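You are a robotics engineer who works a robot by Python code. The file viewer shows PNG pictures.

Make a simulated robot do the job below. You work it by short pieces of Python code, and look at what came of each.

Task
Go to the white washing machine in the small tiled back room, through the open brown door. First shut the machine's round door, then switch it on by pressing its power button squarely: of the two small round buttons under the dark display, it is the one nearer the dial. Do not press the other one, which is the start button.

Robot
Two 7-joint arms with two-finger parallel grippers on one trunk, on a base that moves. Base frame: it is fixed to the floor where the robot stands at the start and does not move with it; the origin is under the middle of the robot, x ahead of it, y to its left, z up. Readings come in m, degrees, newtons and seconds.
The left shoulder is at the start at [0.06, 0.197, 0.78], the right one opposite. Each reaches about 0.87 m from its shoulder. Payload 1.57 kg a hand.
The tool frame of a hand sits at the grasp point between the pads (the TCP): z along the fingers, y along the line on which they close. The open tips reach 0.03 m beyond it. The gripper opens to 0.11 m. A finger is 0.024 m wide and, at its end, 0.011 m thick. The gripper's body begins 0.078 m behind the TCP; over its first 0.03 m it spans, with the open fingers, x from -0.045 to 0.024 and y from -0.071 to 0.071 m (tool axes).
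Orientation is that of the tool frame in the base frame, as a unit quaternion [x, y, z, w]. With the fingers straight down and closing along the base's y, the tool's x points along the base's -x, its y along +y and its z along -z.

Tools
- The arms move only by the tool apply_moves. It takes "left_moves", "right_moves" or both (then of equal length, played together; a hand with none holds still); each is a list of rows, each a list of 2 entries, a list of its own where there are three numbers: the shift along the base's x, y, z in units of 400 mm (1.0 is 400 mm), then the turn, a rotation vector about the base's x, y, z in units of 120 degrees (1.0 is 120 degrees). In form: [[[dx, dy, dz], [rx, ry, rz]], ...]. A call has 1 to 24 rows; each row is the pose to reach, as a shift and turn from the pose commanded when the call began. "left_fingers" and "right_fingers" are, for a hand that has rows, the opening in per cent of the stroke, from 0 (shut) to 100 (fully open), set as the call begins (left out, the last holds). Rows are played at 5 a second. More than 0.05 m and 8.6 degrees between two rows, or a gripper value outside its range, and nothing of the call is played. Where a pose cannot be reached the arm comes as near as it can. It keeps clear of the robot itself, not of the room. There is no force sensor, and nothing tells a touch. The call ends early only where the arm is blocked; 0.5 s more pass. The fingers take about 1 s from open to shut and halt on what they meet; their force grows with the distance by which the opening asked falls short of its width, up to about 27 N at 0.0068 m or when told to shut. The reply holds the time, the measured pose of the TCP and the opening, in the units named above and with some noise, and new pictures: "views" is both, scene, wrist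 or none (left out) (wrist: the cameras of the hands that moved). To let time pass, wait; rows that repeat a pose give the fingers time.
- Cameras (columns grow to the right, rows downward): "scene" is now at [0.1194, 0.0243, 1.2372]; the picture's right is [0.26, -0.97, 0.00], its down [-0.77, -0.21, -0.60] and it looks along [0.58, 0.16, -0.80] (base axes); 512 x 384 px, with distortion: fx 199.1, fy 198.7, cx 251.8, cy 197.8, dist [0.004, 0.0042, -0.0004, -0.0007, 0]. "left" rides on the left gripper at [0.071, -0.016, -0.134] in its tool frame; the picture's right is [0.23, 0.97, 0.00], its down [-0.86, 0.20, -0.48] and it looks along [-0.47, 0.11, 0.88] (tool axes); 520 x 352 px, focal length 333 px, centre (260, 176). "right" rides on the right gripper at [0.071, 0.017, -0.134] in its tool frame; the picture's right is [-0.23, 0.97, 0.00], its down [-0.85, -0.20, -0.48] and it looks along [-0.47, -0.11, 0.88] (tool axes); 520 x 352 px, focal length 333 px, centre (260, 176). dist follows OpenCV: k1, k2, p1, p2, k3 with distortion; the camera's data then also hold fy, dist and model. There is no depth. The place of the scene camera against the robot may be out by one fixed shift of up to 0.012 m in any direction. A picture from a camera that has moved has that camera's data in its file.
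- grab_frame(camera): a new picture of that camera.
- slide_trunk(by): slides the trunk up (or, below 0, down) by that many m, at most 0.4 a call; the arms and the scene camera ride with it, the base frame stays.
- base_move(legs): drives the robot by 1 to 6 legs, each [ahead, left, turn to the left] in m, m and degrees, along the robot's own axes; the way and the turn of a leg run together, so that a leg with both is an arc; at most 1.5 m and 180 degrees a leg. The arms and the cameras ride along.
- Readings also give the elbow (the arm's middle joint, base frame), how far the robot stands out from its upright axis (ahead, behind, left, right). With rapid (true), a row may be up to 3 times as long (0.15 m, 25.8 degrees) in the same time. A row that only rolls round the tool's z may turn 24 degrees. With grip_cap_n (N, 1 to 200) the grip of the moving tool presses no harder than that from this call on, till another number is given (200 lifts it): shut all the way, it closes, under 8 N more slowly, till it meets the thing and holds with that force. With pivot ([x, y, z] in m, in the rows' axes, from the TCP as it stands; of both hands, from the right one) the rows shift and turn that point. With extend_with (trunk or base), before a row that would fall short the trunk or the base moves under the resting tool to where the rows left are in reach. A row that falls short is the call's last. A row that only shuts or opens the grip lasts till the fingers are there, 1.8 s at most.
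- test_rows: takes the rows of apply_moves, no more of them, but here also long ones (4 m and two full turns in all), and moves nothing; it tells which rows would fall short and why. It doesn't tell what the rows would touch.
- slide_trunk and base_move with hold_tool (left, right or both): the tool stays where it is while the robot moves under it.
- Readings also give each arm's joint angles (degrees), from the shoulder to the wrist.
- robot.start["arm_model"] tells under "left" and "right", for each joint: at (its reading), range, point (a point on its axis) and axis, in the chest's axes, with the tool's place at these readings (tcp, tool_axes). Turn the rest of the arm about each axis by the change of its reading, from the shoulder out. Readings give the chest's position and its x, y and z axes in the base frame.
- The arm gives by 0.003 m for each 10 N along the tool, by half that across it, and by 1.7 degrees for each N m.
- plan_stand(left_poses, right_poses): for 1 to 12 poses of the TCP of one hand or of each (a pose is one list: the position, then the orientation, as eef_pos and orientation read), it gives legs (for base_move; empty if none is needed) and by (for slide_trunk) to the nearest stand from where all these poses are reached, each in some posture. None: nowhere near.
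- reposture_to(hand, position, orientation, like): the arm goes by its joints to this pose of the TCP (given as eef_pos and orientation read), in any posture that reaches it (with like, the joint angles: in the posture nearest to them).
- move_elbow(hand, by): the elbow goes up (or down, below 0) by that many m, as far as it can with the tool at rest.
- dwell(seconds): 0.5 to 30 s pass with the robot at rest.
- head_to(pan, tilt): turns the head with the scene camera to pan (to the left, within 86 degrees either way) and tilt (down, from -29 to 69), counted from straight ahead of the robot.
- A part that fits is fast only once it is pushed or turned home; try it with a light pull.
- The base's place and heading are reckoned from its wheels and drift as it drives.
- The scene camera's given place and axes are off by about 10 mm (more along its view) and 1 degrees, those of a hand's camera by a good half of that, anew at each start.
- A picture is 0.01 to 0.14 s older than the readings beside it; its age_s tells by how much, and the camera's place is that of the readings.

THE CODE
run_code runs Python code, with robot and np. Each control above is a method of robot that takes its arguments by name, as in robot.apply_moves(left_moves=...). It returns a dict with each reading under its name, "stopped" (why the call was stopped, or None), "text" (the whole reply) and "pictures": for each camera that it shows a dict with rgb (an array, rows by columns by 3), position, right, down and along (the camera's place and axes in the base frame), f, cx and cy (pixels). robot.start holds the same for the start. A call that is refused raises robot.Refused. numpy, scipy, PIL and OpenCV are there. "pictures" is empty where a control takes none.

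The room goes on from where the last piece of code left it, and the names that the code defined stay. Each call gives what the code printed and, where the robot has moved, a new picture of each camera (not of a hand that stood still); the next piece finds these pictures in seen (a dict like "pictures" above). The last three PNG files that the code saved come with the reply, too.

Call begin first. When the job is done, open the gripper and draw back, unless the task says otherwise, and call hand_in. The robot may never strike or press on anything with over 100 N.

Request:
begin()

```text
The code runs in /workdir/runs/start0.
time: 0.0
left_eef_pos: [0.4806, 0.2955, 0.8925]
left_orientation: [0.0, 1.0, 0.001, 0.0]
left_width: 0.1097
left_joint angles: [13.8, 17.6, 0.8, 65.5, -0.2, 96.9, -13.0]
left_elbow: [0.1841, 0.2265, 1.0658]
right_eef_pos: [0.3614, -0.1152, 0.9551]
right_orientation: [0.0, 1.0, 0.0, 0.0]
right_width: 0.1099
right_joint angles: [-9.7, -2.9, 5.1, 79.3, 0.3, 103.6, 14.9]
right_elbow: [0.0799, -0.1923, 1.0921]
trunk travel left (down, up): [-0.275, 0.715]
robot x, y, heading: [-0.0021, 0.0028, 0.1]
stands out: [0.526, 0.316, 0.367, 0.299]
chest position: [0.0012, -0.0003, 0.7786]
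chest axes: [[1.0, 0.0, -0.0017], [0.0, 1.0, -0.0005], [0.0017, 0.0005, 1.0]]
head pan, tilt: [15.1, 53.0]
at 0 s; pictures: scene, right, left
```

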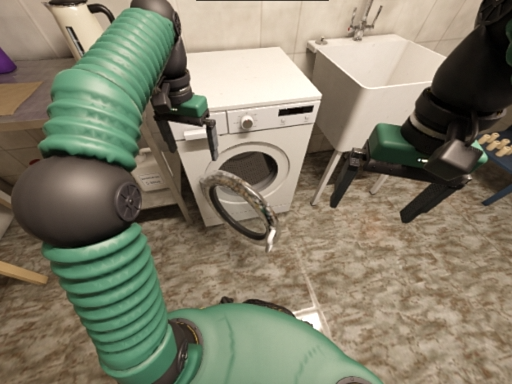

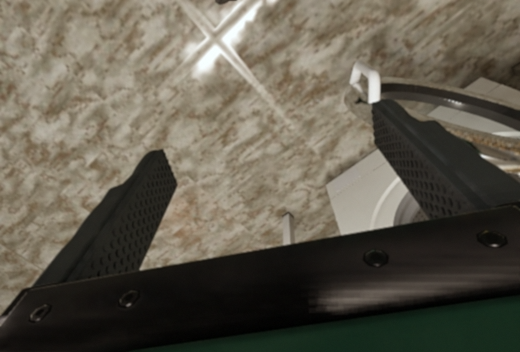

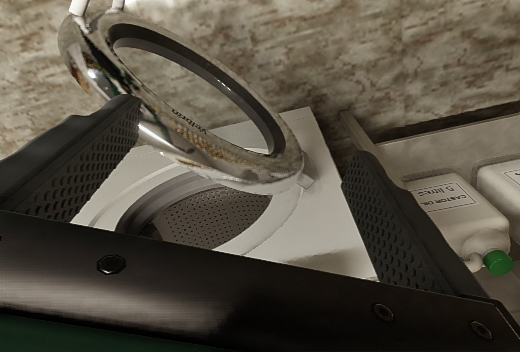

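```python
import cv2, json
from PIL import Image
s=robot.start
for k,v in s.items():
    if k not in('pictures','text'): print(k, v)
for c,p in s['pictures'].items():
    print(c,{k:v for k,v in p.items() if k!='rgb'})
def save(p,name,scale=2,crop=None):
    im=p['rgb'] if isinstance(p,dict) else p
    if crop: im=im[crop[1]:crop[3],crop[0]:crop[2]]
    im=cv2.resize(np.ascontiguousarray(im),None,fx=scale,fy=scale,interpolation=cv2.INTER_CUBIC)
    Image.fromarray(im).save(name)
save(s['pictures']['scene'],'a.png',2.5)
save(s['pictures']['scene'],'b.png',5,(150,30,350,270))
```

```text
stopped None
time 0.0
left_eef_pos [0.4806, 0.2955, 0.8925]
left_orientation [0.0, 1.0, 0.001, 0.0]
left_width 0.1097
left_joint angles [13.8, 17.6, 0.8, 65.5, -0.2, 96.9, -13.0]
left_elbow [0.1841, 0.2265, 1.0658]
right_eef_pos [0.3614, -0.1152, 0.9551]
right_orientation [0.0, 1.0, 0.0, 0.0]
right_width 0.1099
right_joint angles [-9.7, -2.9, 5.1, 79.3, 0.3, 103.6, 14.9]
right_elbow [0.0799, -0.1923, 1.0921]
trunk travel left (down, up) [-0.275, 0.715]
robot x, y, heading [-0.0021, 0.0028, 0.1]
stands out [0.526, 0.316, 0.367, 0.299]
chest position [0.0012, -0.0003, 0.7786]
chest axes [[1.0, 0.0, -0.0017], [0.0, 1.0, -0.0005], [0.0017, 0.0005, 1.0]]
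head pan, tilt [15.1, 53.0]
arm_model {'left': {'at': [13.76, 17.61, 0.79, 65.48, -0.23, 96.86, -13.03], 'range': [[-129.0, 129.0], [-18.0, 155.0], [-147.0, 147.0], [2.0, 147.0], [-164.0, 164.0], [-115.0, 115.0], [-172.0, 172.0]], 'point': [[0.0589, 0.1968, -0.0988], [0.0587, 0.1968, 0.0012], [0.0859, 0.2034, 0.09], [0.1825, 0.2265, 0.2867], [0.2739, 0.2478, 0.334], [0.4774, 0.2949, 0.3597], [0.4776, 0.295, 0.2897]], 'axis': [[-0.0017, -0.0005, 1.0], [-0.2378, 0.9713, 0.0001], [-0.2923, -0.0714, -0.9537], [-0.2249, 0.9744, -0.004], [-0.967, -0.2237, -0.122], [-0.2254, 0.9743, 0.0], [-0.0025, -0.0006, 1.0]], 'slides': [False, False, False, False, False, False, False], 'tcp': [0.478, 0.2951, 0.1167], 'tool_axes': [[-1.0, 0.0, -0.0025], [0.0, 1.0, 0.0006], [0.0025, 0.0006, -1.0]]}, 'right': {'at': [-9.74, -2.93, 5.09, 79.33, 0.3, 103.55, 14.89], 'range': [[-129.0, 129.0], [-18.0, 155.0], [-147.0, 147.0], [2.0, 147.0], [-164.0, 164.0], [-115.0, 115.0], [-172.0, 172.0]], 'point': [[0.0589, -0.1976, -0.099], [0.0587, -0.1976, 0.001], [0.0538, -0.1985, 0.094], [0.0768, -0.1914, 0.313], [0.1616, -0.1687, 0.3709], [0.3591, -0.1162, 0.4207], [0.3593, -0.1161, 0.3507]], 'axis': [[0.0017, 0.0005, -1.0], [-0.1691, 0.9856, 0.0002], [-0.0521, -0.0092, 0.9986], [-0.2557, 0.9667, -0.0044], [0.939, 0.2495, 0.2367], [-0.2569, 0.9664, 0.0007], [0.0022, 0.0013, -1.0]], 'slides': [False, False, False, False, False, False, False], 'tcp': [0.3597, -0.1159, 0.1777], 'tool_axes': [[-1.0, 0.0, -0.0022], [0.0, 1.0, 0.0013], [0.0022, 0.0013, -1.0]]}}
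scene {'position': array([0.1194, 0.0243, 1.2372]), 'right': array([ 2.613e-01, -9.653e-01,  1.000e-04]), 'down': array([-0.772 , -0.209 , -0.6002]), 'along': array([ 0.5794,  0.1568, -0.7998]), 'f': 199.1, 'cx': 251.8, 'cy': 197.8, 'fy': 198.7, 'dist': array([ 0.004 ,  0.0042, -0.0004, -0.0007,  0.    ]), 'model': 'radial', 'age_s': 0.127}
right {'position': array([ 0.292 , -0.0974,  1.0902]), 'right': array([2.278e-01, 9.738e-01, 8.000e-04]), 'down': array([ 0.8553, -0.2005,  0.4779]), 'along': array([ 0.4654, -0.1082, -0.8784]), 'f': 333.4, 'cx': 260.0, 'cy': 176.0, 'age_s': 0.114}
left {'position': array([0.4088, 0.2807, 1.0279]), 'right': array([-2.282e-01,  9.737e-01, -1.000e-04]), 'down': array([0.8553, 0.2005, 0.4778]), 'along': array([ 0.4651,  0.1089, -0.8785]), 'f': 333.4, 'cx': 260.0, 'cy': 176.0, 'age_s': 0.111}
at 0 s; pictures: a.png, b.png
```

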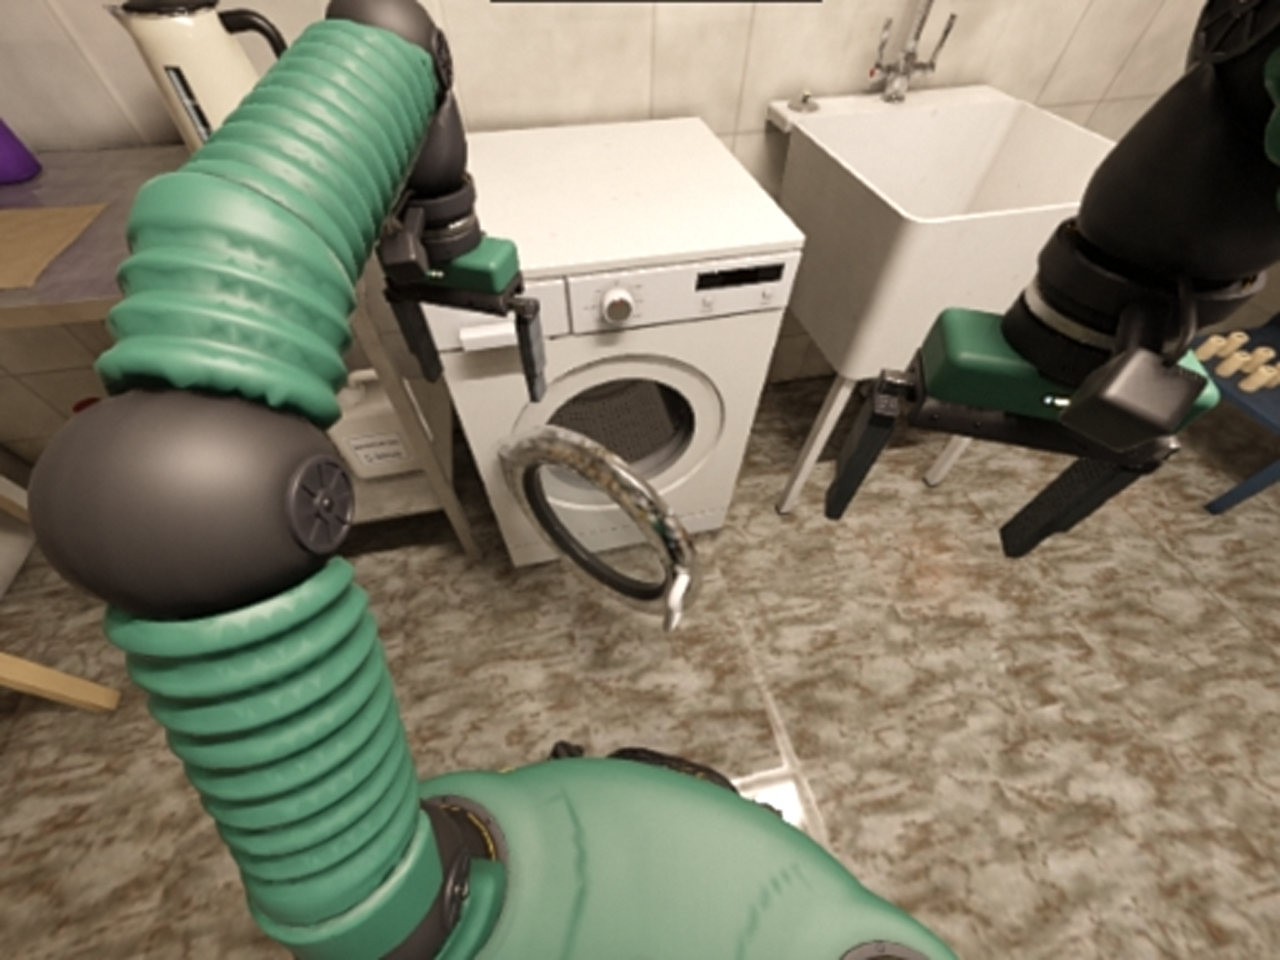

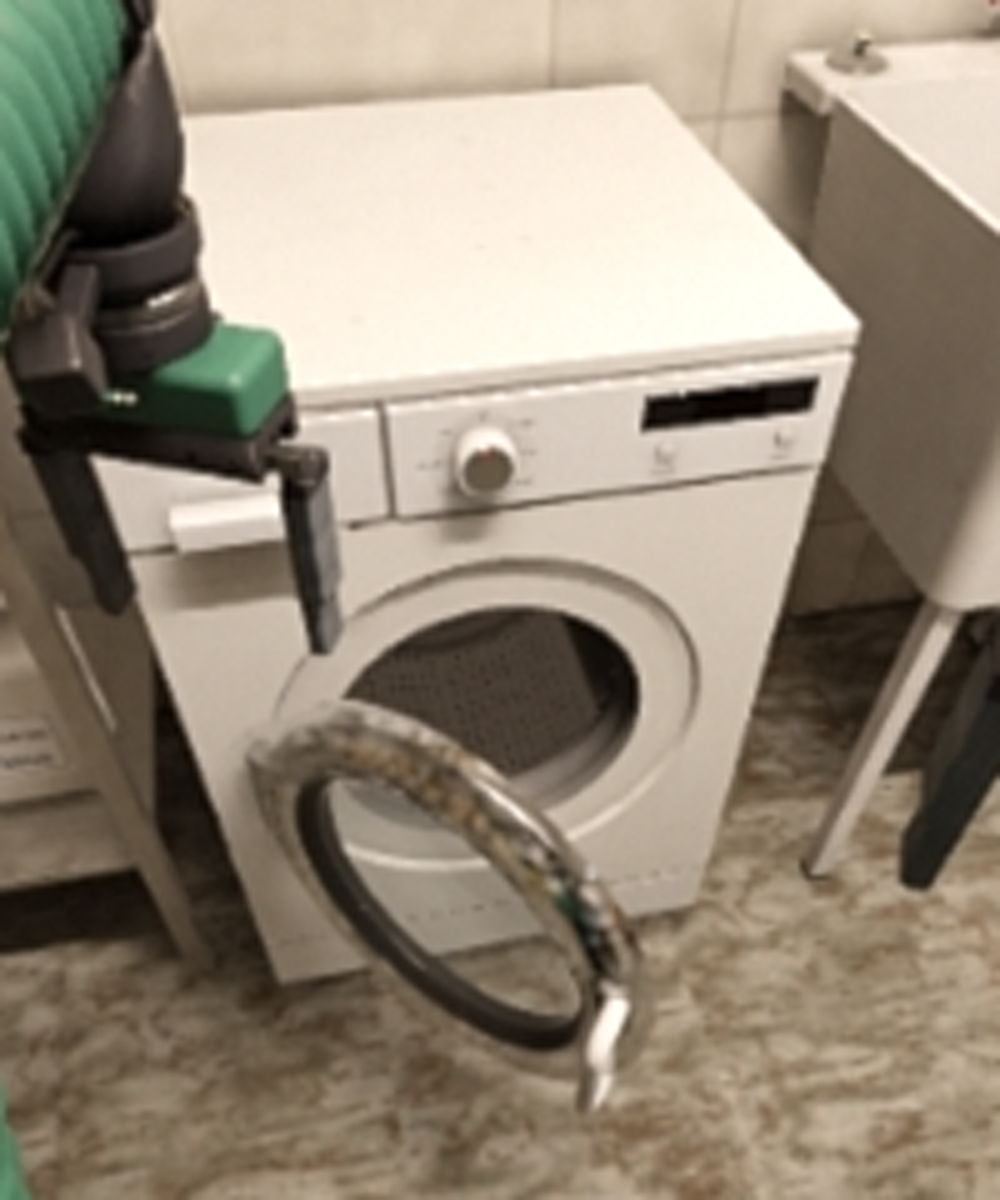

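```python
from scipy.spatial.transform import Rotation as R
def ray(p,u,v):
    if 'dist' in p:
        K=np.array([[p['f'],0,p['cx']],[0,p.get('fy',p['f']),p['cy']],[0,0,1]])
        x,y=cv2.undistortPoints(np.array([[[u,v]]],float),K,np.array(p['dist'],float))[0,0]
    else:
        x,y=(u-p['cx'])/p['f'],(v-p['cy'])/p['f']
    d=np.array(p['along'])+x*np.array(p['right'])+y*np.array(p['down'])
    return np.array(p['position']),d/np.linalg.norm(d)
def onz(p,u,v,z):
    o,d=ray(p,u,v); return o+d*(z-o[2])/d[2]
def onplane(p,u,v,p0,n):
    o,d=ray(p,u,v); return o+d*(np.dot(np.array(p0)-o,n))/np.dot(d,n)
def tri(*obs):
    A=np.zeros((3,3));b=np.zeros(3);rs=[]
    for p,u,v in obs:
        o,d=ray(p,u,v);M=np.eye(3)-np.outer(d,d);A+=M;b+=M@o;rs.append((o,M))
    X=np.linalg.solve(A,b)
    return X,[round(float(np.linalg.norm(M@(X-o))),4) for o,M in rs]
def proj(p,X):
    X=np.array(X)-p['position'];x,y,z=X@p['right'],X@p['down'],X@p['along']
    x/=z;y/=z
    if 'dist' in p:
        k1,k2,p1,p2,k3=p['dist'];r2=x*x+y*y;k=1+k1*r2+k2*r2*r2
        x,y=x*k+2*p1*x*y+p2*(r2+2*x*x),y*k+p1*(r2+2*y*y)+2*p2*x*y
    return np.array([p['f']*x+p['cx'],p.get('fy',p['f'])*y+p['cy']])
np.set_printoptions(precision=4,suppress=True)
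S0,L0,R0=[s['pictures'][k] for k in('scene','left','right')]
print('FL bottom',onz(S0,206,226.5,0),'FR bottom',onz(S0,289,211,0))
for z in(0.8,0.85): print(z,'top FR',onz(S0,321.5,95,z),'BR',onz(S0,279.5,47,z),'F',onz(S0,210,107.5,z))
print('left bottom corner L',onz(L0,310,108,0),'R',onz(R0,326,186,0))
save(L0,'a.png',2.5);save(R0,'b.png',2.5)
```

```text
FL bottom [0.6886 0.5107 0.    ] FR bottom [ 0.9695 -0.031   0.    ]
0.8 top FR [ 1.0734 -0.0407  0.8   ] BR [1.6329 0.2522 0.8   ] F [0.8442 0.4002 0.8   ]
0.85 top FR [ 0.9643 -0.0332  0.85  ] BR [1.4598 0.2262 0.85  ] F [0.7613 0.3572 0.85  ]
left bottom corner L [0.6789 0.5061 0.    ] R [0.9686 0.0017 0.    ]
at 0 s; pictures: a.png, b.png
```

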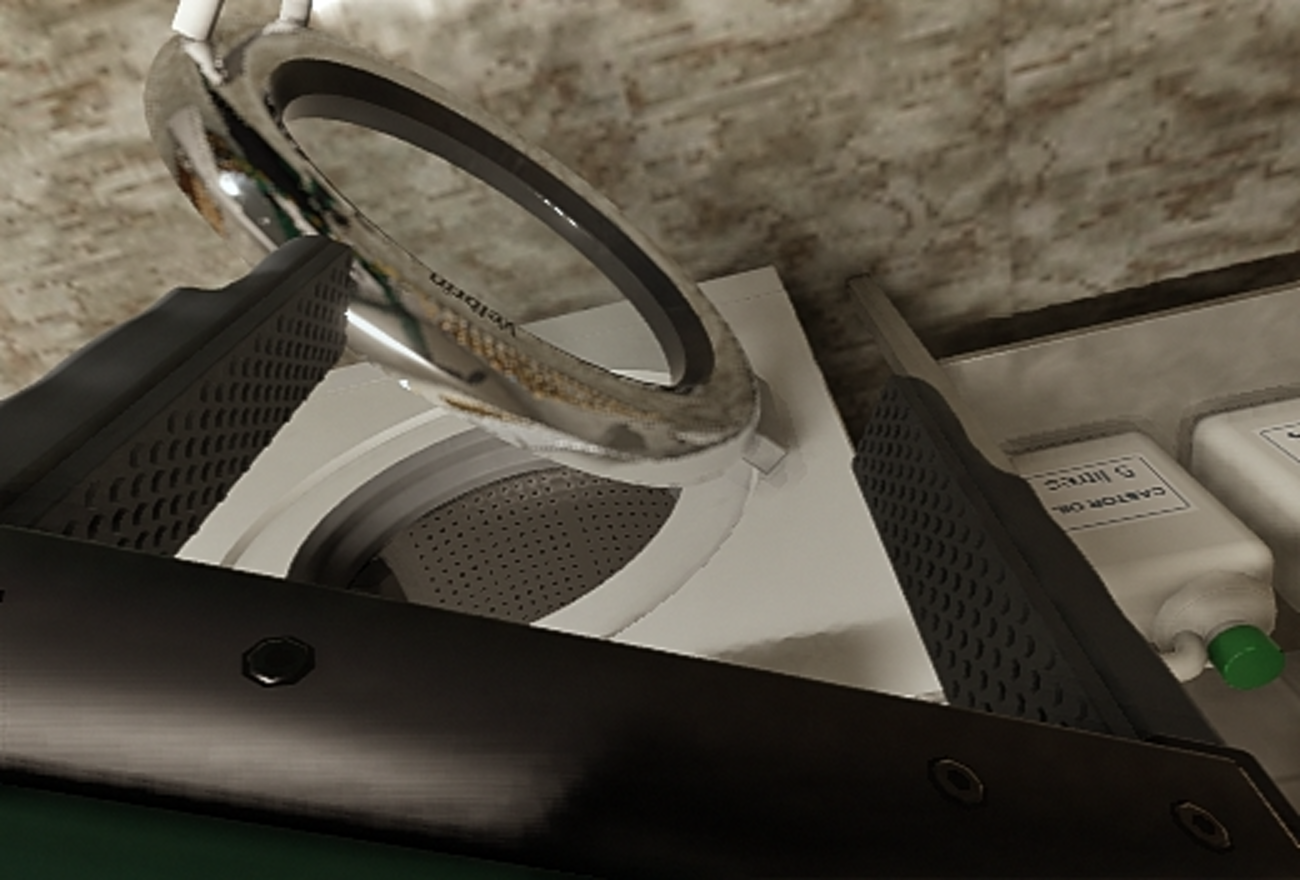

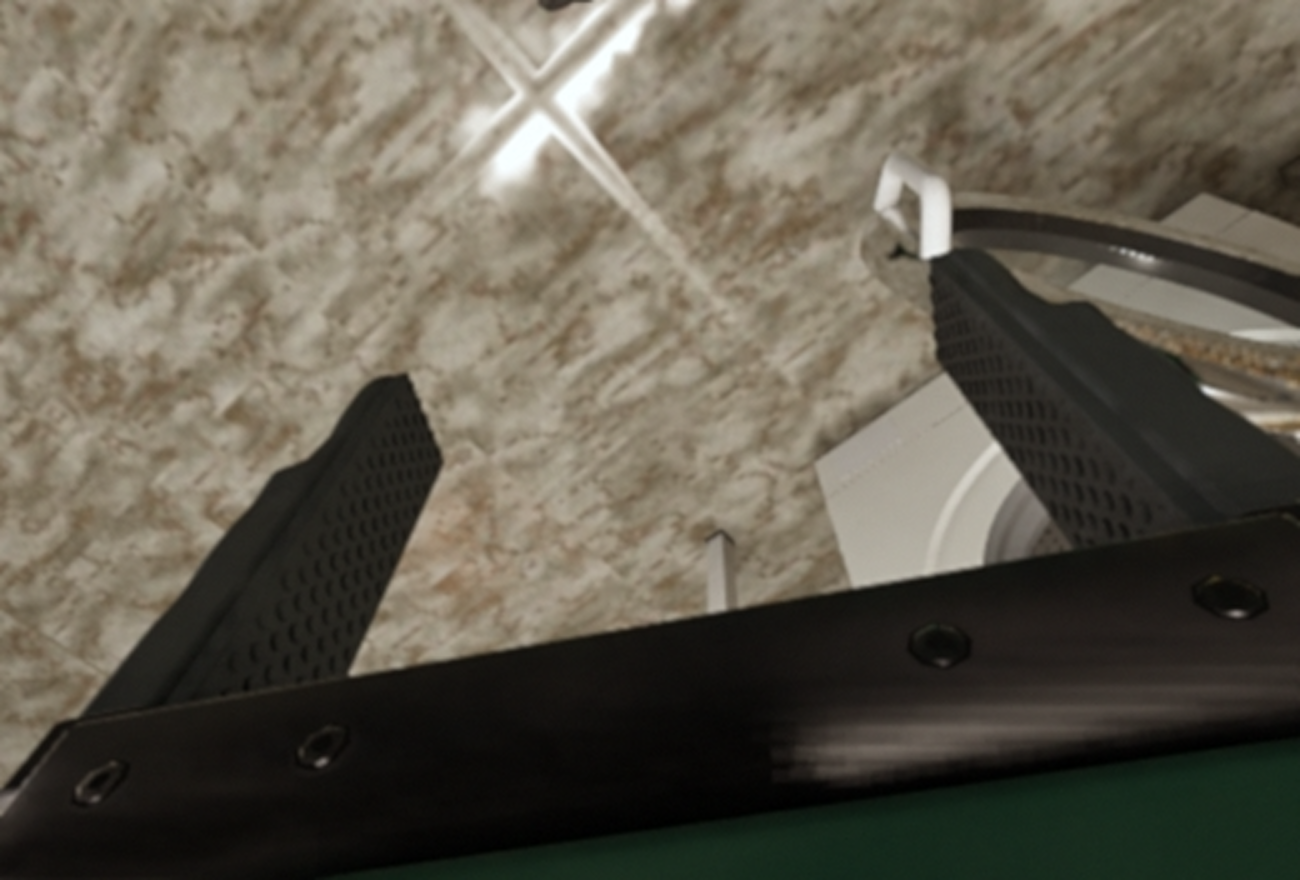

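```python
FL=np.array([0.684,0.508,0]);FR=np.array([0.968,-0.022,0])
eu=(FR-FL)/np.linalg.norm(FR-FL); en=np.array([-eu[1],eu[0],0]); ez=np.array([0,0,1.])
print(eu,en,np.linalg.norm(FR-FL))
def loc(X): X=np.array(X)-FL; return np.array([X@eu,X@en,X[2]])
def wor(a): return FL+a[0]*eu+a[1]*en+a[2]*ez
print('hinge',loc(onplane(L0,306,182,FL,en)))
for nm,(u,v) in dict(ringtop=(150+520/5,30+560/5),ringright=(150+700/5,30+680/5),ringbot=(150+440/5,30+868/5),pw=(150+665/5,30+455/5),st=(150+785/5,30+440/5),dial=(150+485/5,30+455/5)).items():
    print(nm,loc(onplane(S0,u,v,FL,en)))
X,e=tri((S0,150+612/5,30+995/5),(R0,932/2.5,185/2.5));print('handle top',X,loc(X),e)
X,e=tri((S0,150+592/5,30+1105/5),(R0,897/2.5,160/2.5));print('handle bot',X,loc(X),e)
X,e=tri((L0,195/2.5,35/2.5),(R0,935/2.5,262/2.5));print('handle top base',X,loc(X),e)
X,e=tri((L0,290/2.5,25/2.5),(R0,884/2.5,208/2.5));print('handle bot base',X,loc(X),e)
ims=[]
for pan,tilt in((80,40),(-80,40),(-30,45),(20,45)):
    r=robot.head_to(pan=pan,tilt=tilt); ims.append(r['pictures']['scene'])
save(np.vstack([np.hstack([ims[0]['rgb'],ims[1]['rgb']]),np.hstack([ims[3]['rgb'],ims[2]['rgb']])]),'a.png',1.5)
```

```text
[ 0.4723 -0.8814  0.    ] [0.8814 0.4723 0.    ] 0.601295268566118
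hinge [ 0.0666 -0.      0.4338]
ringtop [ 0.3382 -0.      0.6648]
ringright [ 0.5426 -0.      0.4701]
ringbot [0.2385 0.     0.2098]
pw [ 0.4652 -0.      0.7521]
st [ 0.5753 -0.      0.7509]
dial [ 0.3078 -0.      0.7742]
handle top [0.4183 0.0303 0.6658] [ 0.2956 -0.4599  0.6658] [0.0135, 0.0135]
handle bot [0.4303 0.0428 0.4897] [ 0.2902 -0.4433  0.4897] [0.0045, 0.0045]
handle top base [0.4887 0.0525 0.544 ] [ 0.3092 -0.3873  0.544 ] [0.0042, 0.0042]
handle bot base [0.4868 0.0519 0.4086] [ 0.3089 -0.3893  0.4086] [0.0016, 0.0016]
at 8 s; pictures: scene, a.png
```

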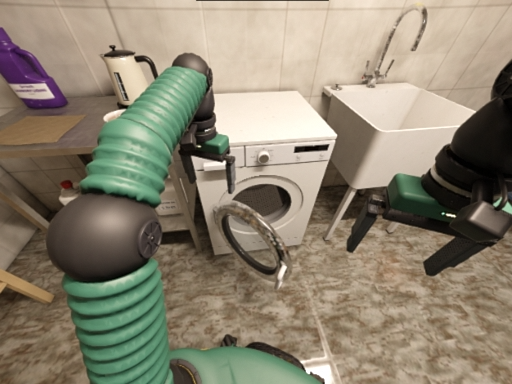

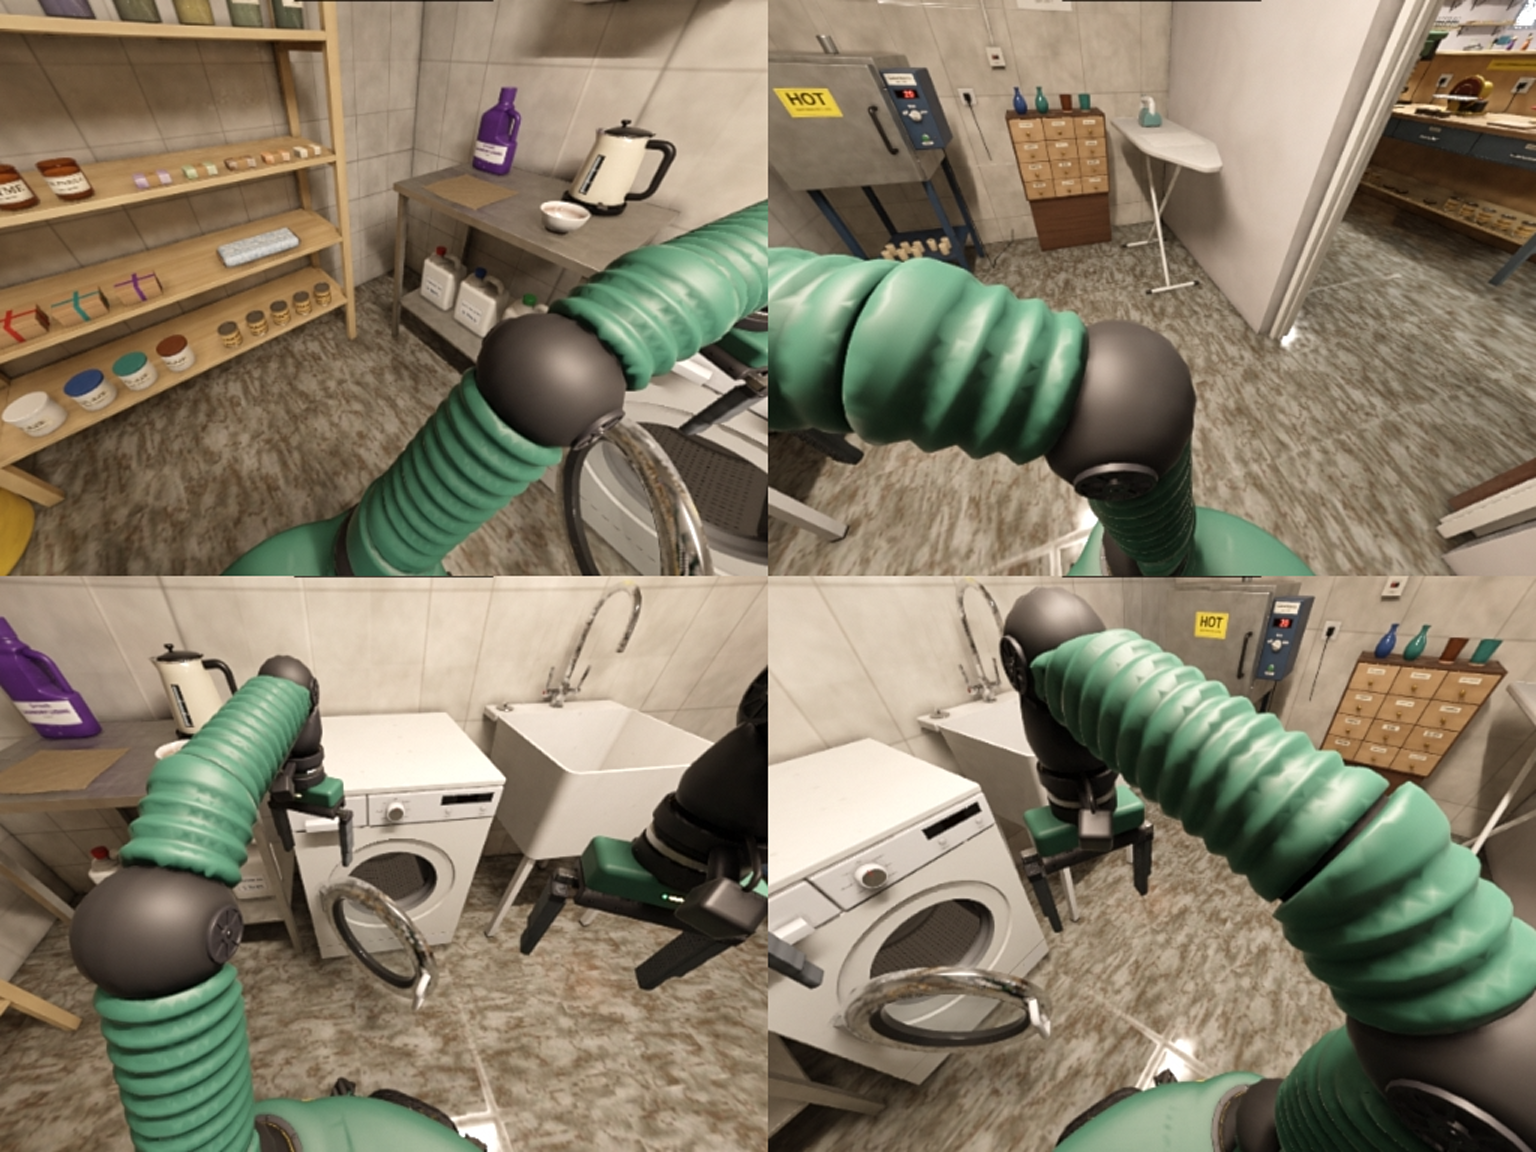

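```python
from scipy.spatial.transform import Slerp
last=r
def pose(h,r=None):
    r=r or last
    return np.array(r[h+'_eef_pos'],float),R.from_quat(r[h+'_orientation'])
cmd={h:pose(h) for h in('left','right')}
def sync():
    for h in cmd: cmd[h]=pose(h)
def ori(yaw,pitch,roll=0):
    # pitch below horizontal; camera under the hand at roll 0
    return R.from_euler('z',yaw,degrees=True)*R.from_euler('y',pitch-90,degrees=True)*R.from_quat([0,1,0,0])*R.from_euler('z',roll,degrees=True)
def interp(a,b,step=0.03,astep=6,n=None):
    ang=np.degrees((b[1]*a[1].inv()).magnitude())
    n=n or max(1,int(np.ceil(max(np.linalg.norm(b[0]-a[0])/step,ang/astep))))
    rv=(b[1]*a[1].inv()).as_rotvec()
    return [(a[0]+(b[0]-a[0])*t,R.from_rotvec(rv*t)*a[1]) for t in np.arange(1,n+1)/n]
def rows(h,ps):
    p0,R0_=cmd[h]
    return [[((p-p0)/0.4).tolist(),(np.degrees((Q*R0_.inv()).as_rotvec())/120).tolist()] for p,Q in ps]
def brief(r):
    print('t',r['time'],'stopped',r['stopped'],'base',r['robot x, y, heading'],'chest',r['chest position'])
    for h in('left','right'): print(' ',h,r[h+'_eef_pos'],r[h+'_orientation'],r[h+'_width'],r[h+'_joint angles'],'elbow',r[h+'_elbow'])
def play(h,ps,fingers=None,views=None,**kw):
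    global last
    for i in range(0,len(ps),24):
        ch=ps[i:i+24]
        a={h+'_moves':rows(h,ch)}
        if fingers is not None:a[h+'_fingers']=fingers
        if views and i+24>=len(ps):a['views']=views
        last=robot.apply_moves(**a,**kw)
        if last['stopped']:
            print('STOP',last['stopped'],last['text']);cmd[h]=pose(h);return last
        cmd[h]=ch[-1]
    return last
def goto(h,p,Q,step=0.03,astep=6,**kw):
    return play(h,interp(cmd[h],(np.array(p,float),Q),step,astep),**kw)
def test(h,ps):
    t=robot.test_rows(**{h+'_moves':rows(h,ps)});print(t['text']);return t
print(ori(0,90).as_quat(),ori(0,0).as_matrix())
test('left',interp(cmd['left'],(np.array([0.38,0.38,0.78]),ori(-20,55))))
test('right',interp(cmd['right'],(np.array([0.5,-0.22,0.85]),ori(40,40))))
```

```text
[0. 1. 0. 0.] [[-0.  0.  1.]
 [ 0.  1.  0.]
 [-1.  0. -0.]]
every row is in reach
every row is in reach
at 8 s; pictures: scene
```

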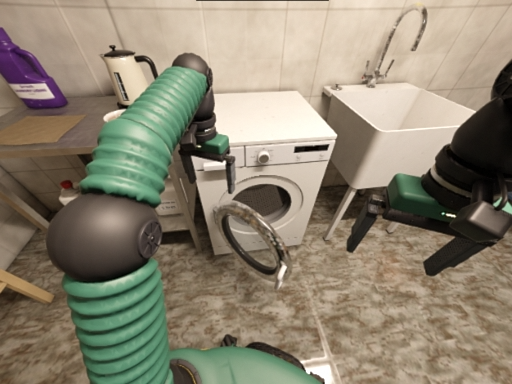

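```python
goto('left',[0.38,0.38,0.78],ori(-20,55),fingers=0)
goto('right',[0.5,-0.22,0.85],ori(40,40),fingers=0)
brief(last)
def grab(c):
    return robot.grab_frame(camera=c)['pictures'][c]
L1,R1,S1=grab('left'),grab('right'),grab('scene')
save(L1,'a.png',2.5);save(R1,'b.png',2.5)
```

```text
t 12.8 stopped None base [-0.002, 0.0028, 0.1] chest [0.0009, 0.0002, 0.7791]
  left [0.3793, 0.3793, 0.7812] [0.167, 0.938, -0.054, 0.298] 0.0 [31.1, -5.8, -18.7, 122.9, 38.4, 56.0, -90.3] elbow [0.0569, 0.2074, 1.0926]
  right [0.5004, -0.2207, 0.8497] [-0.313, 0.852, 0.145, 0.395] 0.0003 [-5.8, -1.1, -31.2, 113.0, 54.9, 57.5, -92.7] elbow [0.0862, -0.2146, 1.0929]
at 13 s; pictures: scene, right, left, a.png, b.png
```

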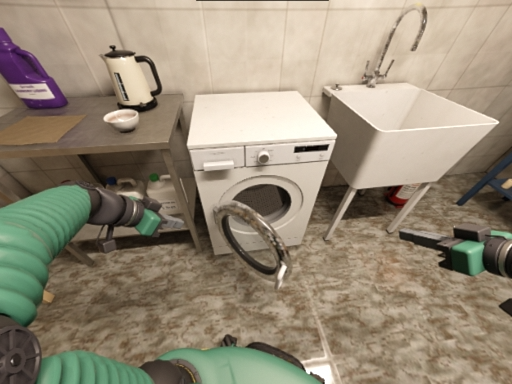

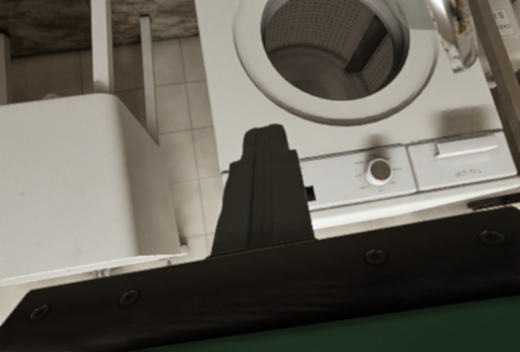

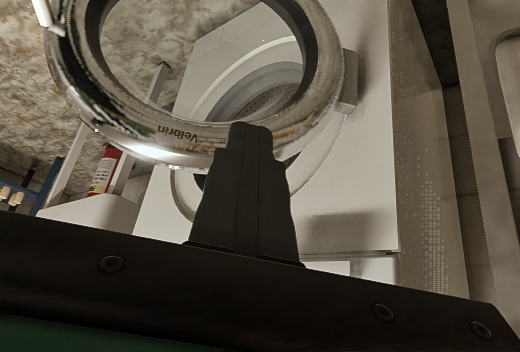

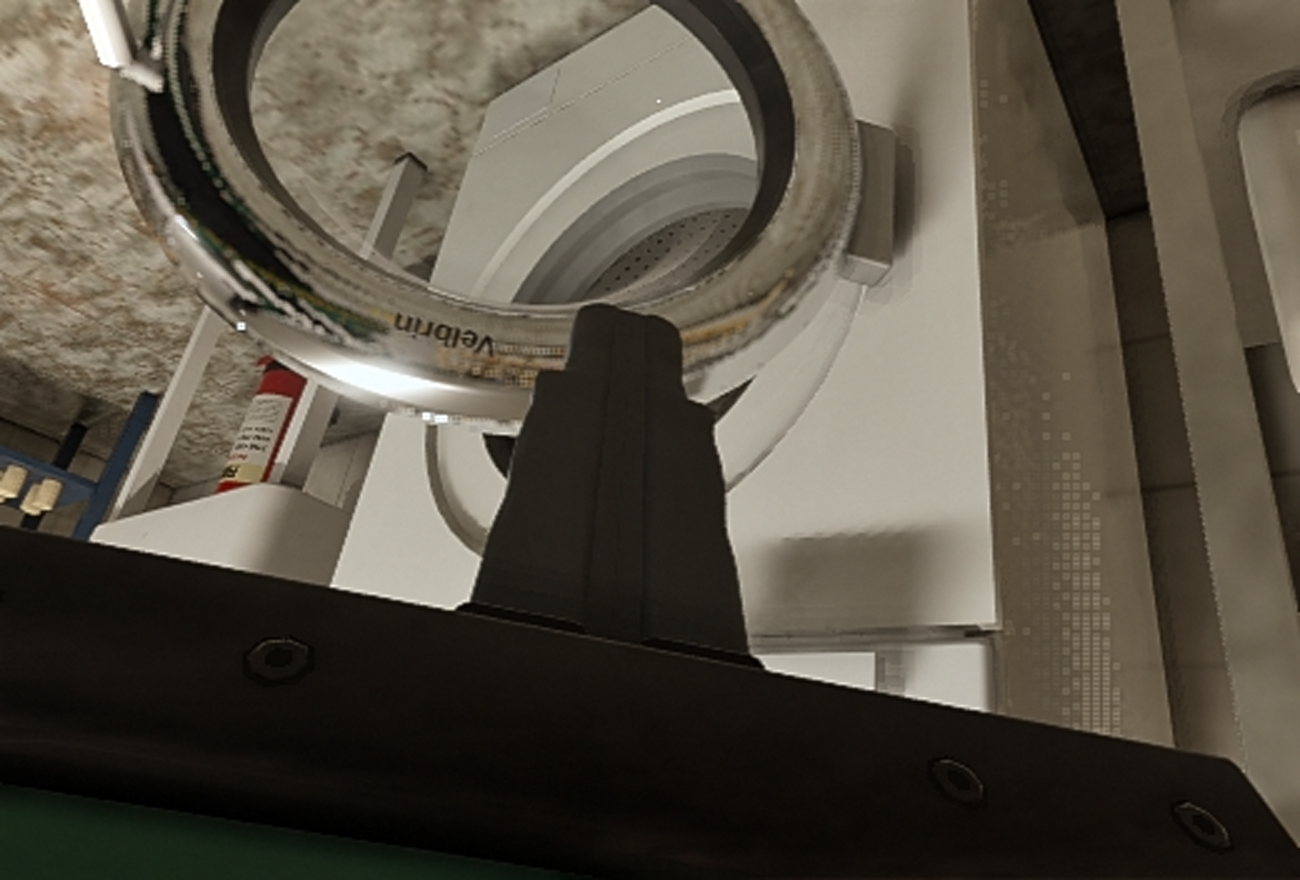

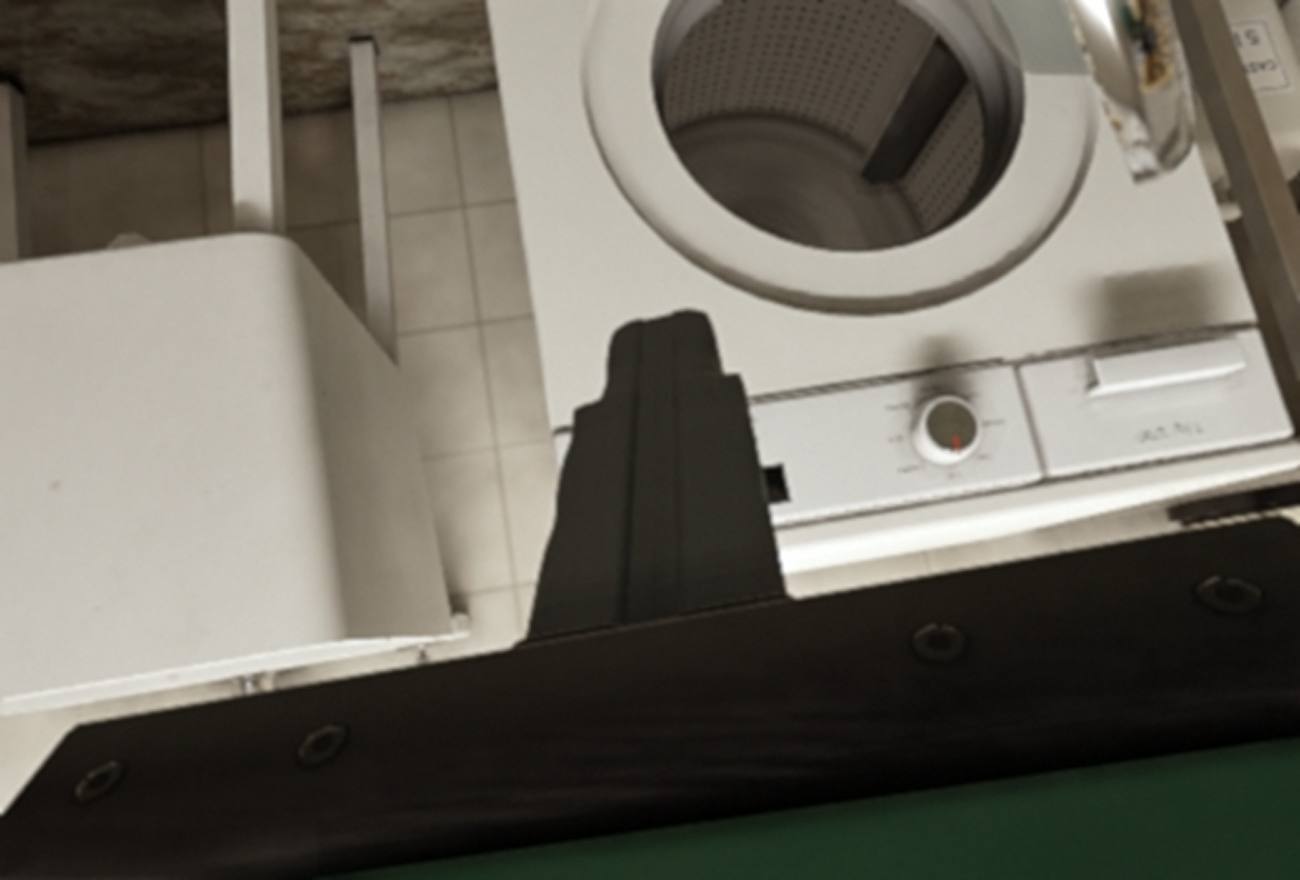

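```python
def T(nm,*obs,sc=2.5):
    X,e=tri(*[(p,(u+.5)/sc-.5,(v+.5)/sc-.5) for p,u,v in obs]);print(nm,X,'loc',loc(X),e);return X
V=T('V',(L0,515,330),(L1,490,345))
N=T('n',(L0,432,276),(L1,398,322))
T('hinge top corner front-left',(L0,770,476),(L1,878,285))
T('hinge top corner back-left',(L0,786,454),(L1,892,265))
T('handle top base',(L0,197,40),(L1,150,78))
T('FR bottom',(R0,815,464),(L1,492,100))
T('drawer bottom left',(L1,997,630),(R1,1256,325))
T('leg',(L1,408,155),(R0,720,532))
save(S1,'a.png',6,(175,80,345,300))
save(L1,'b.png',5,(0,0,200,180))
```

```text
V [0.5694 0.2477 0.6364] loc [ 0.1753 -0.2239  0.6364] [0.0015, 0.0015]
n [0.5521 0.205  0.6353] loc [ 0.2047 -0.2594  0.6353] [0.0006, 0.0006]
hinge top corner front-left [0.6996 0.44   0.4953] loc [ 0.0673 -0.0183  0.4953] [0.0001, 0.0001]
hinge top corner back-left [0.6794 0.4467 0.4949] loc [ 0.0519 -0.033   0.4949] [0.0007, 0.0007]
handle top base [0.4943 0.0475 0.5192] loc [ 0.3163 -0.3847  0.5192] [0.0056, 0.0056]
FR bottom [ 0.923  -0.0068  0.0486] loc [ 0.5667 -0.0325  0.0486] [0.0108, 0.0108]
drawer bottom left [0.6493 0.492  0.7341] loc [-0.0023 -0.0382  0.7341] [0.0008, 0.0008]
leg [ 1.0131 -0.1626  0.0416] loc [ 0.7465 -0.0267  0.0416] [0.0108, 0.0108]
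at 13 s; pictures: a.png, b.png
```

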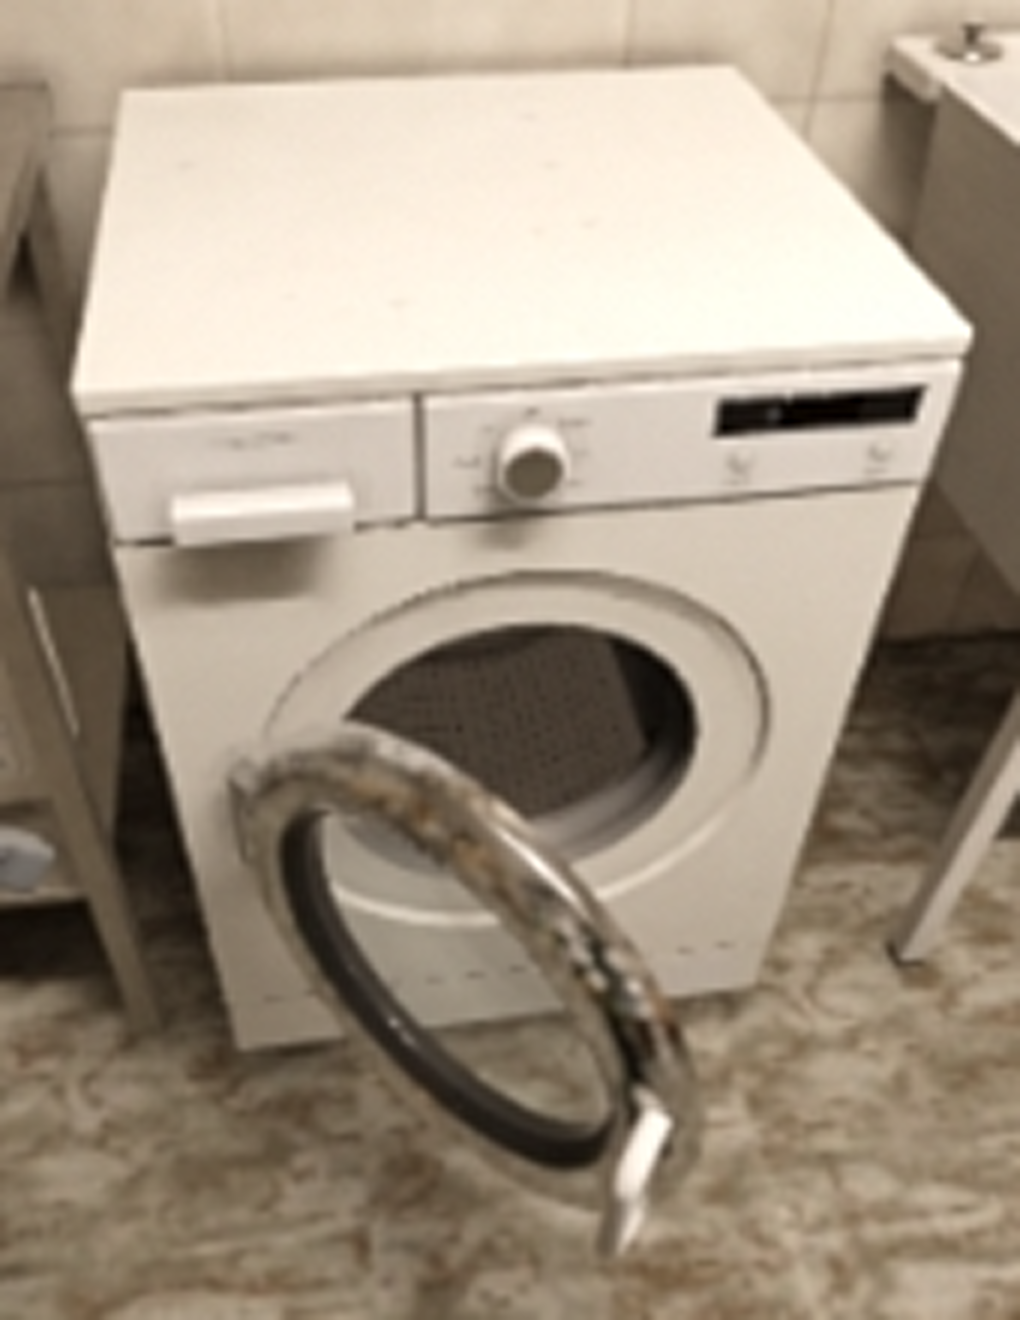

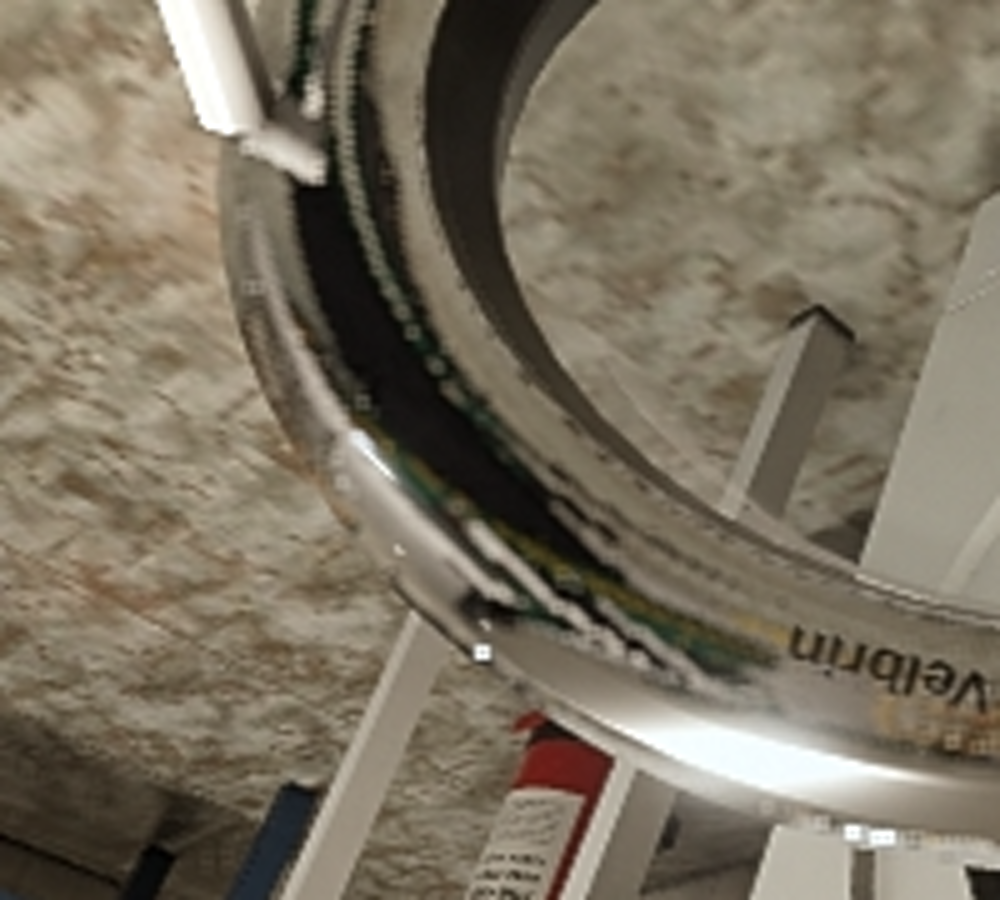

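```python
from scipy.optimize import least_squares
H=np.array([0.065,-0.035])
def door(a,b,z,th):
    t=np.radians(th);c,s_=np.cos(t),np.sin(t)
    return wor([H[0]+a*c-b*s_,H[1]-a*s_-b*c,z])
pts=[(L1,u,v) for u,v in[(213,60),(225,140),(280,218),(740,250),(785,170),(793,100),(772,30),(222,0)]]+[(L0,u,v) for u,v in[(269,85),(300,60),(400,72),(500,125),(600,200),(680,290),(712,350)]]
def res(x):
    th,b,a0,z0,r=x
    c=door(a0,b,z0,th);n=door(a0,b+1,z0,th)-c
    return [np.linalg.norm(onplane(p,u/2.5,v/2.5,c,n)-c)-r for p,u,v in pts]
f=least_squares(res,[50,0.03,0.24,0.45,0.16]);print(f.x,np.round(f.fun,4))
YAW=np.degrees(np.arctan2(en[1],en[0]));print(YAW)
def pushpose(th,b,a=0.378,z=0.59,pitch=35):
    Q=ori(YAW-th,pitch)
    return door(a,b,z,th)-Q.apply([-0.010,0,0.03]),Q
pre=pushpose(50.4,0.11)
print(pre[0])
path=interp(cmd['left'],pre,0.045,8)+[pushpose(50.4,0.04)]+[pushpose(t,0.04) for t in np.arange(46,9,-4)]
print(len(path));t=test('left',path)
im=cv2.resize(L1['rgb'],None,fx=2.5,fy=2.5)
for X in [door(0.378,0.04,0.59,50.4)]:
    cv2.circle(im,tuple((proj(L1,X)*2.5).astype(int)),8,(255,0,0),2)
Image.fromarray(im).save('a.png')
```

```text
[51.9669  0.0291  0.2398  0.4404  0.1716] [-0.0037  0.0033  0.0076  0.0007 -0.0026  0.0018  0.008  -0.0052  0.0075
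 -0.0099 -0.0035  0.0062  0.0063 -0.0122 -0.0043]
28.184589668001433
[0.411  0.1373 0.599 ]
18
left hand would fall short: row 4, 5, 6, 7, 8, 9, 10, 11, 12, 13, 14, 15, 16, 17, 18 (row 4: joint 4 at its end (1 is at the shoulder); short by 0.043 m and 3.0 degrees; another posture of the arm reaches the last pose; with extend_with the robot looks for a place from which the rows are in reach)
at 13 s; pictures: scene, a.png
```

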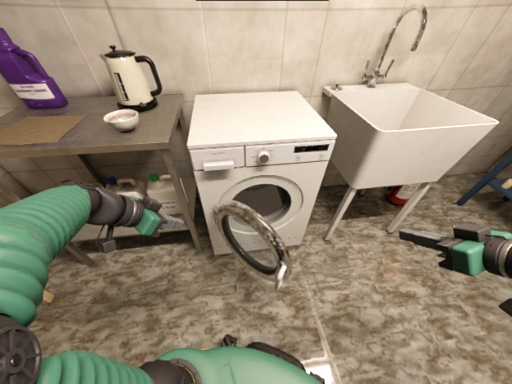

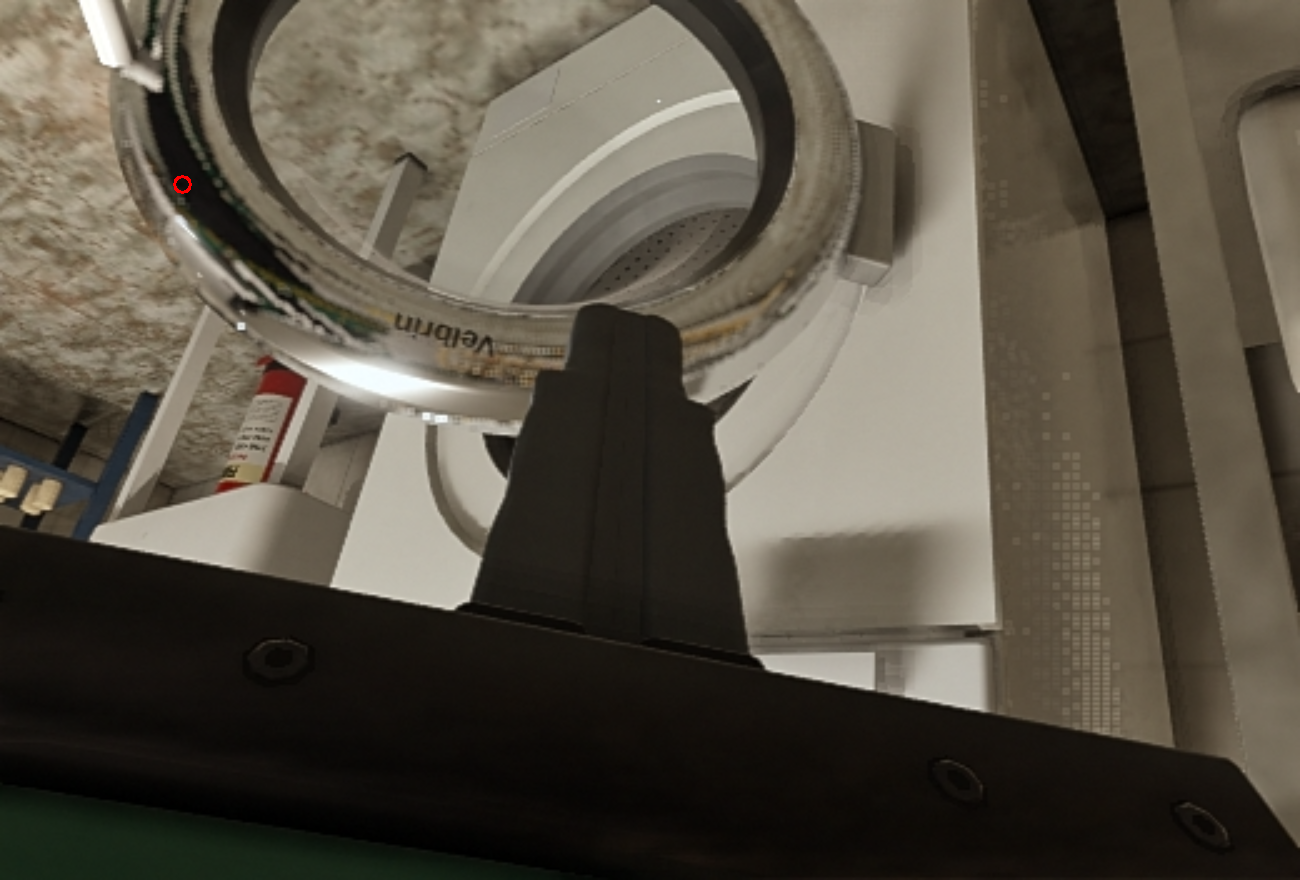

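```python
last=robot.slide_trunk(by=0.16);sync();brief(last)
for pitch in(35,45,50):
    pp=lambda th,b:pushpose(th,b,a=0.378,z=0.585,pitch=pitch)
    path=interp(cmd['left'],pp(51,0.10),0.045,8)+[pp(51,0.04)]+[pp(t,0.04) for t in np.arange(46,9,-4)]
    print(pitch,len(path));t=test('left',path)
```

```text
t 15.3 stopped None base [-0.0021, 0.0028, 0.1] chest [0.0022, 0.001, 0.9371]
  left [0.3795, 0.3788, 0.9421] [0.167, 0.938, -0.054, 0.298] 0.0 [31.4, -5.9, -18.3, 122.8, 38.3, 56.1, -90.0] elbow [0.0527, 0.2071, 1.2499]
  right [0.5014, -0.2196, 1.0096] [-0.312, 0.852, 0.144, 0.395] 0.0003 [-6.4, -1.2, -31.6, 112.8, 54.7, 57.4, -92.2] elbow [0.0846, -0.2146, 1.2514]
35 21
left hand would fall short: row 4, 5, 6, 7, 8, 9, 10, 11, 12, 13, 14, 15, 16, 17, 18, 19, 20, 21 (row 4: joint 4 at its end (1 is at the shoulder); short by 0.018 m and 1.0 degrees; another posture of the arm reaches the last pose; with extend_with the robot looks for a place from which the rows are in reach)
45 21
left hand would fall short: row 5, 6, 7, 8, 9, 10, 11, 12, 13, 14, 15, 16, 17, 18, 19, 20, 21 (row 5: joint 4 at its end (1 is at the shoulder); short by 0.044 m and 1.0 degrees; another posture of the arm reaches the last pose; with extend_with the robot looks for a place from which the rows are in reach)
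50 21
left hand would fall short: row 5, 6, 7, 8, 9, 10, 11, 13, 14, 15, 16, 17, 18, 19, 20, 21 (row 5: joint 4 at its end (1 is at the shoulder); short by 0.032 m and 0.0 degrees; another posture of the arm reaches the last pose; with extend_with the robot looks for a place from which the rows are in reach)
at 15 s; pictures: scene, right, left
```

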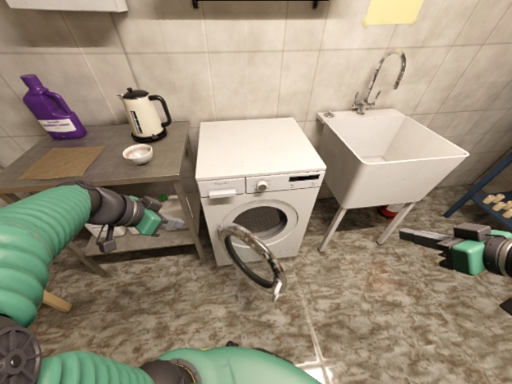

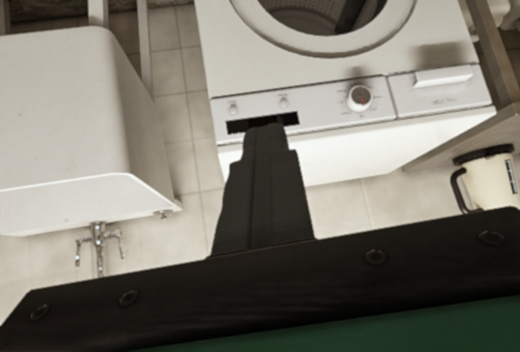

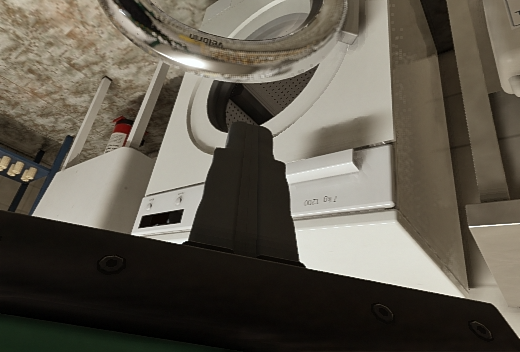

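```python
def pushpose(th,b,a=0.378,z=0.585,pitch=40,yaw=None):
    Q=ori(YAW-th*0.5 if yaw is None else yaw,pitch)
    return door(a,b,z,th)-Q.apply([-0.010,0,0.03]),Q
w1=(np.array([0.43,-0.10,0.80]),ori(15,45))
w2=(np.array([0.41,0.11,0.74]),ori(3,42))
pre=pushpose(51,0.10);print(pre[0])
p1=interp(cmd['right'],w1,0.049,8)+interp(w1,w2,0.049,8)+interp(w2,pre,0.049,8)
path=p1+[pushpose(51,0.04)]+[pushpose(t,0.04) for t in np.arange(45,9,-6)]
print(len(path));t=test('right',path)
```

```text
[0.4157 0.1232 0.5966]
21
right hand would fall short: row 5, 6, 7, 8, 9, 10, 11, 12, 13, 14, 15, 16, 17, 18, 19, 20, 21 (row 5: joint 4 at its end (1 is at the shoulder); short by 0.032 m and 3.0 degrees; another posture of the arm reaches the last pose; with extend_with the robot looks for a place from which the rows are in reach)
at 15 s; pictures: scene
```

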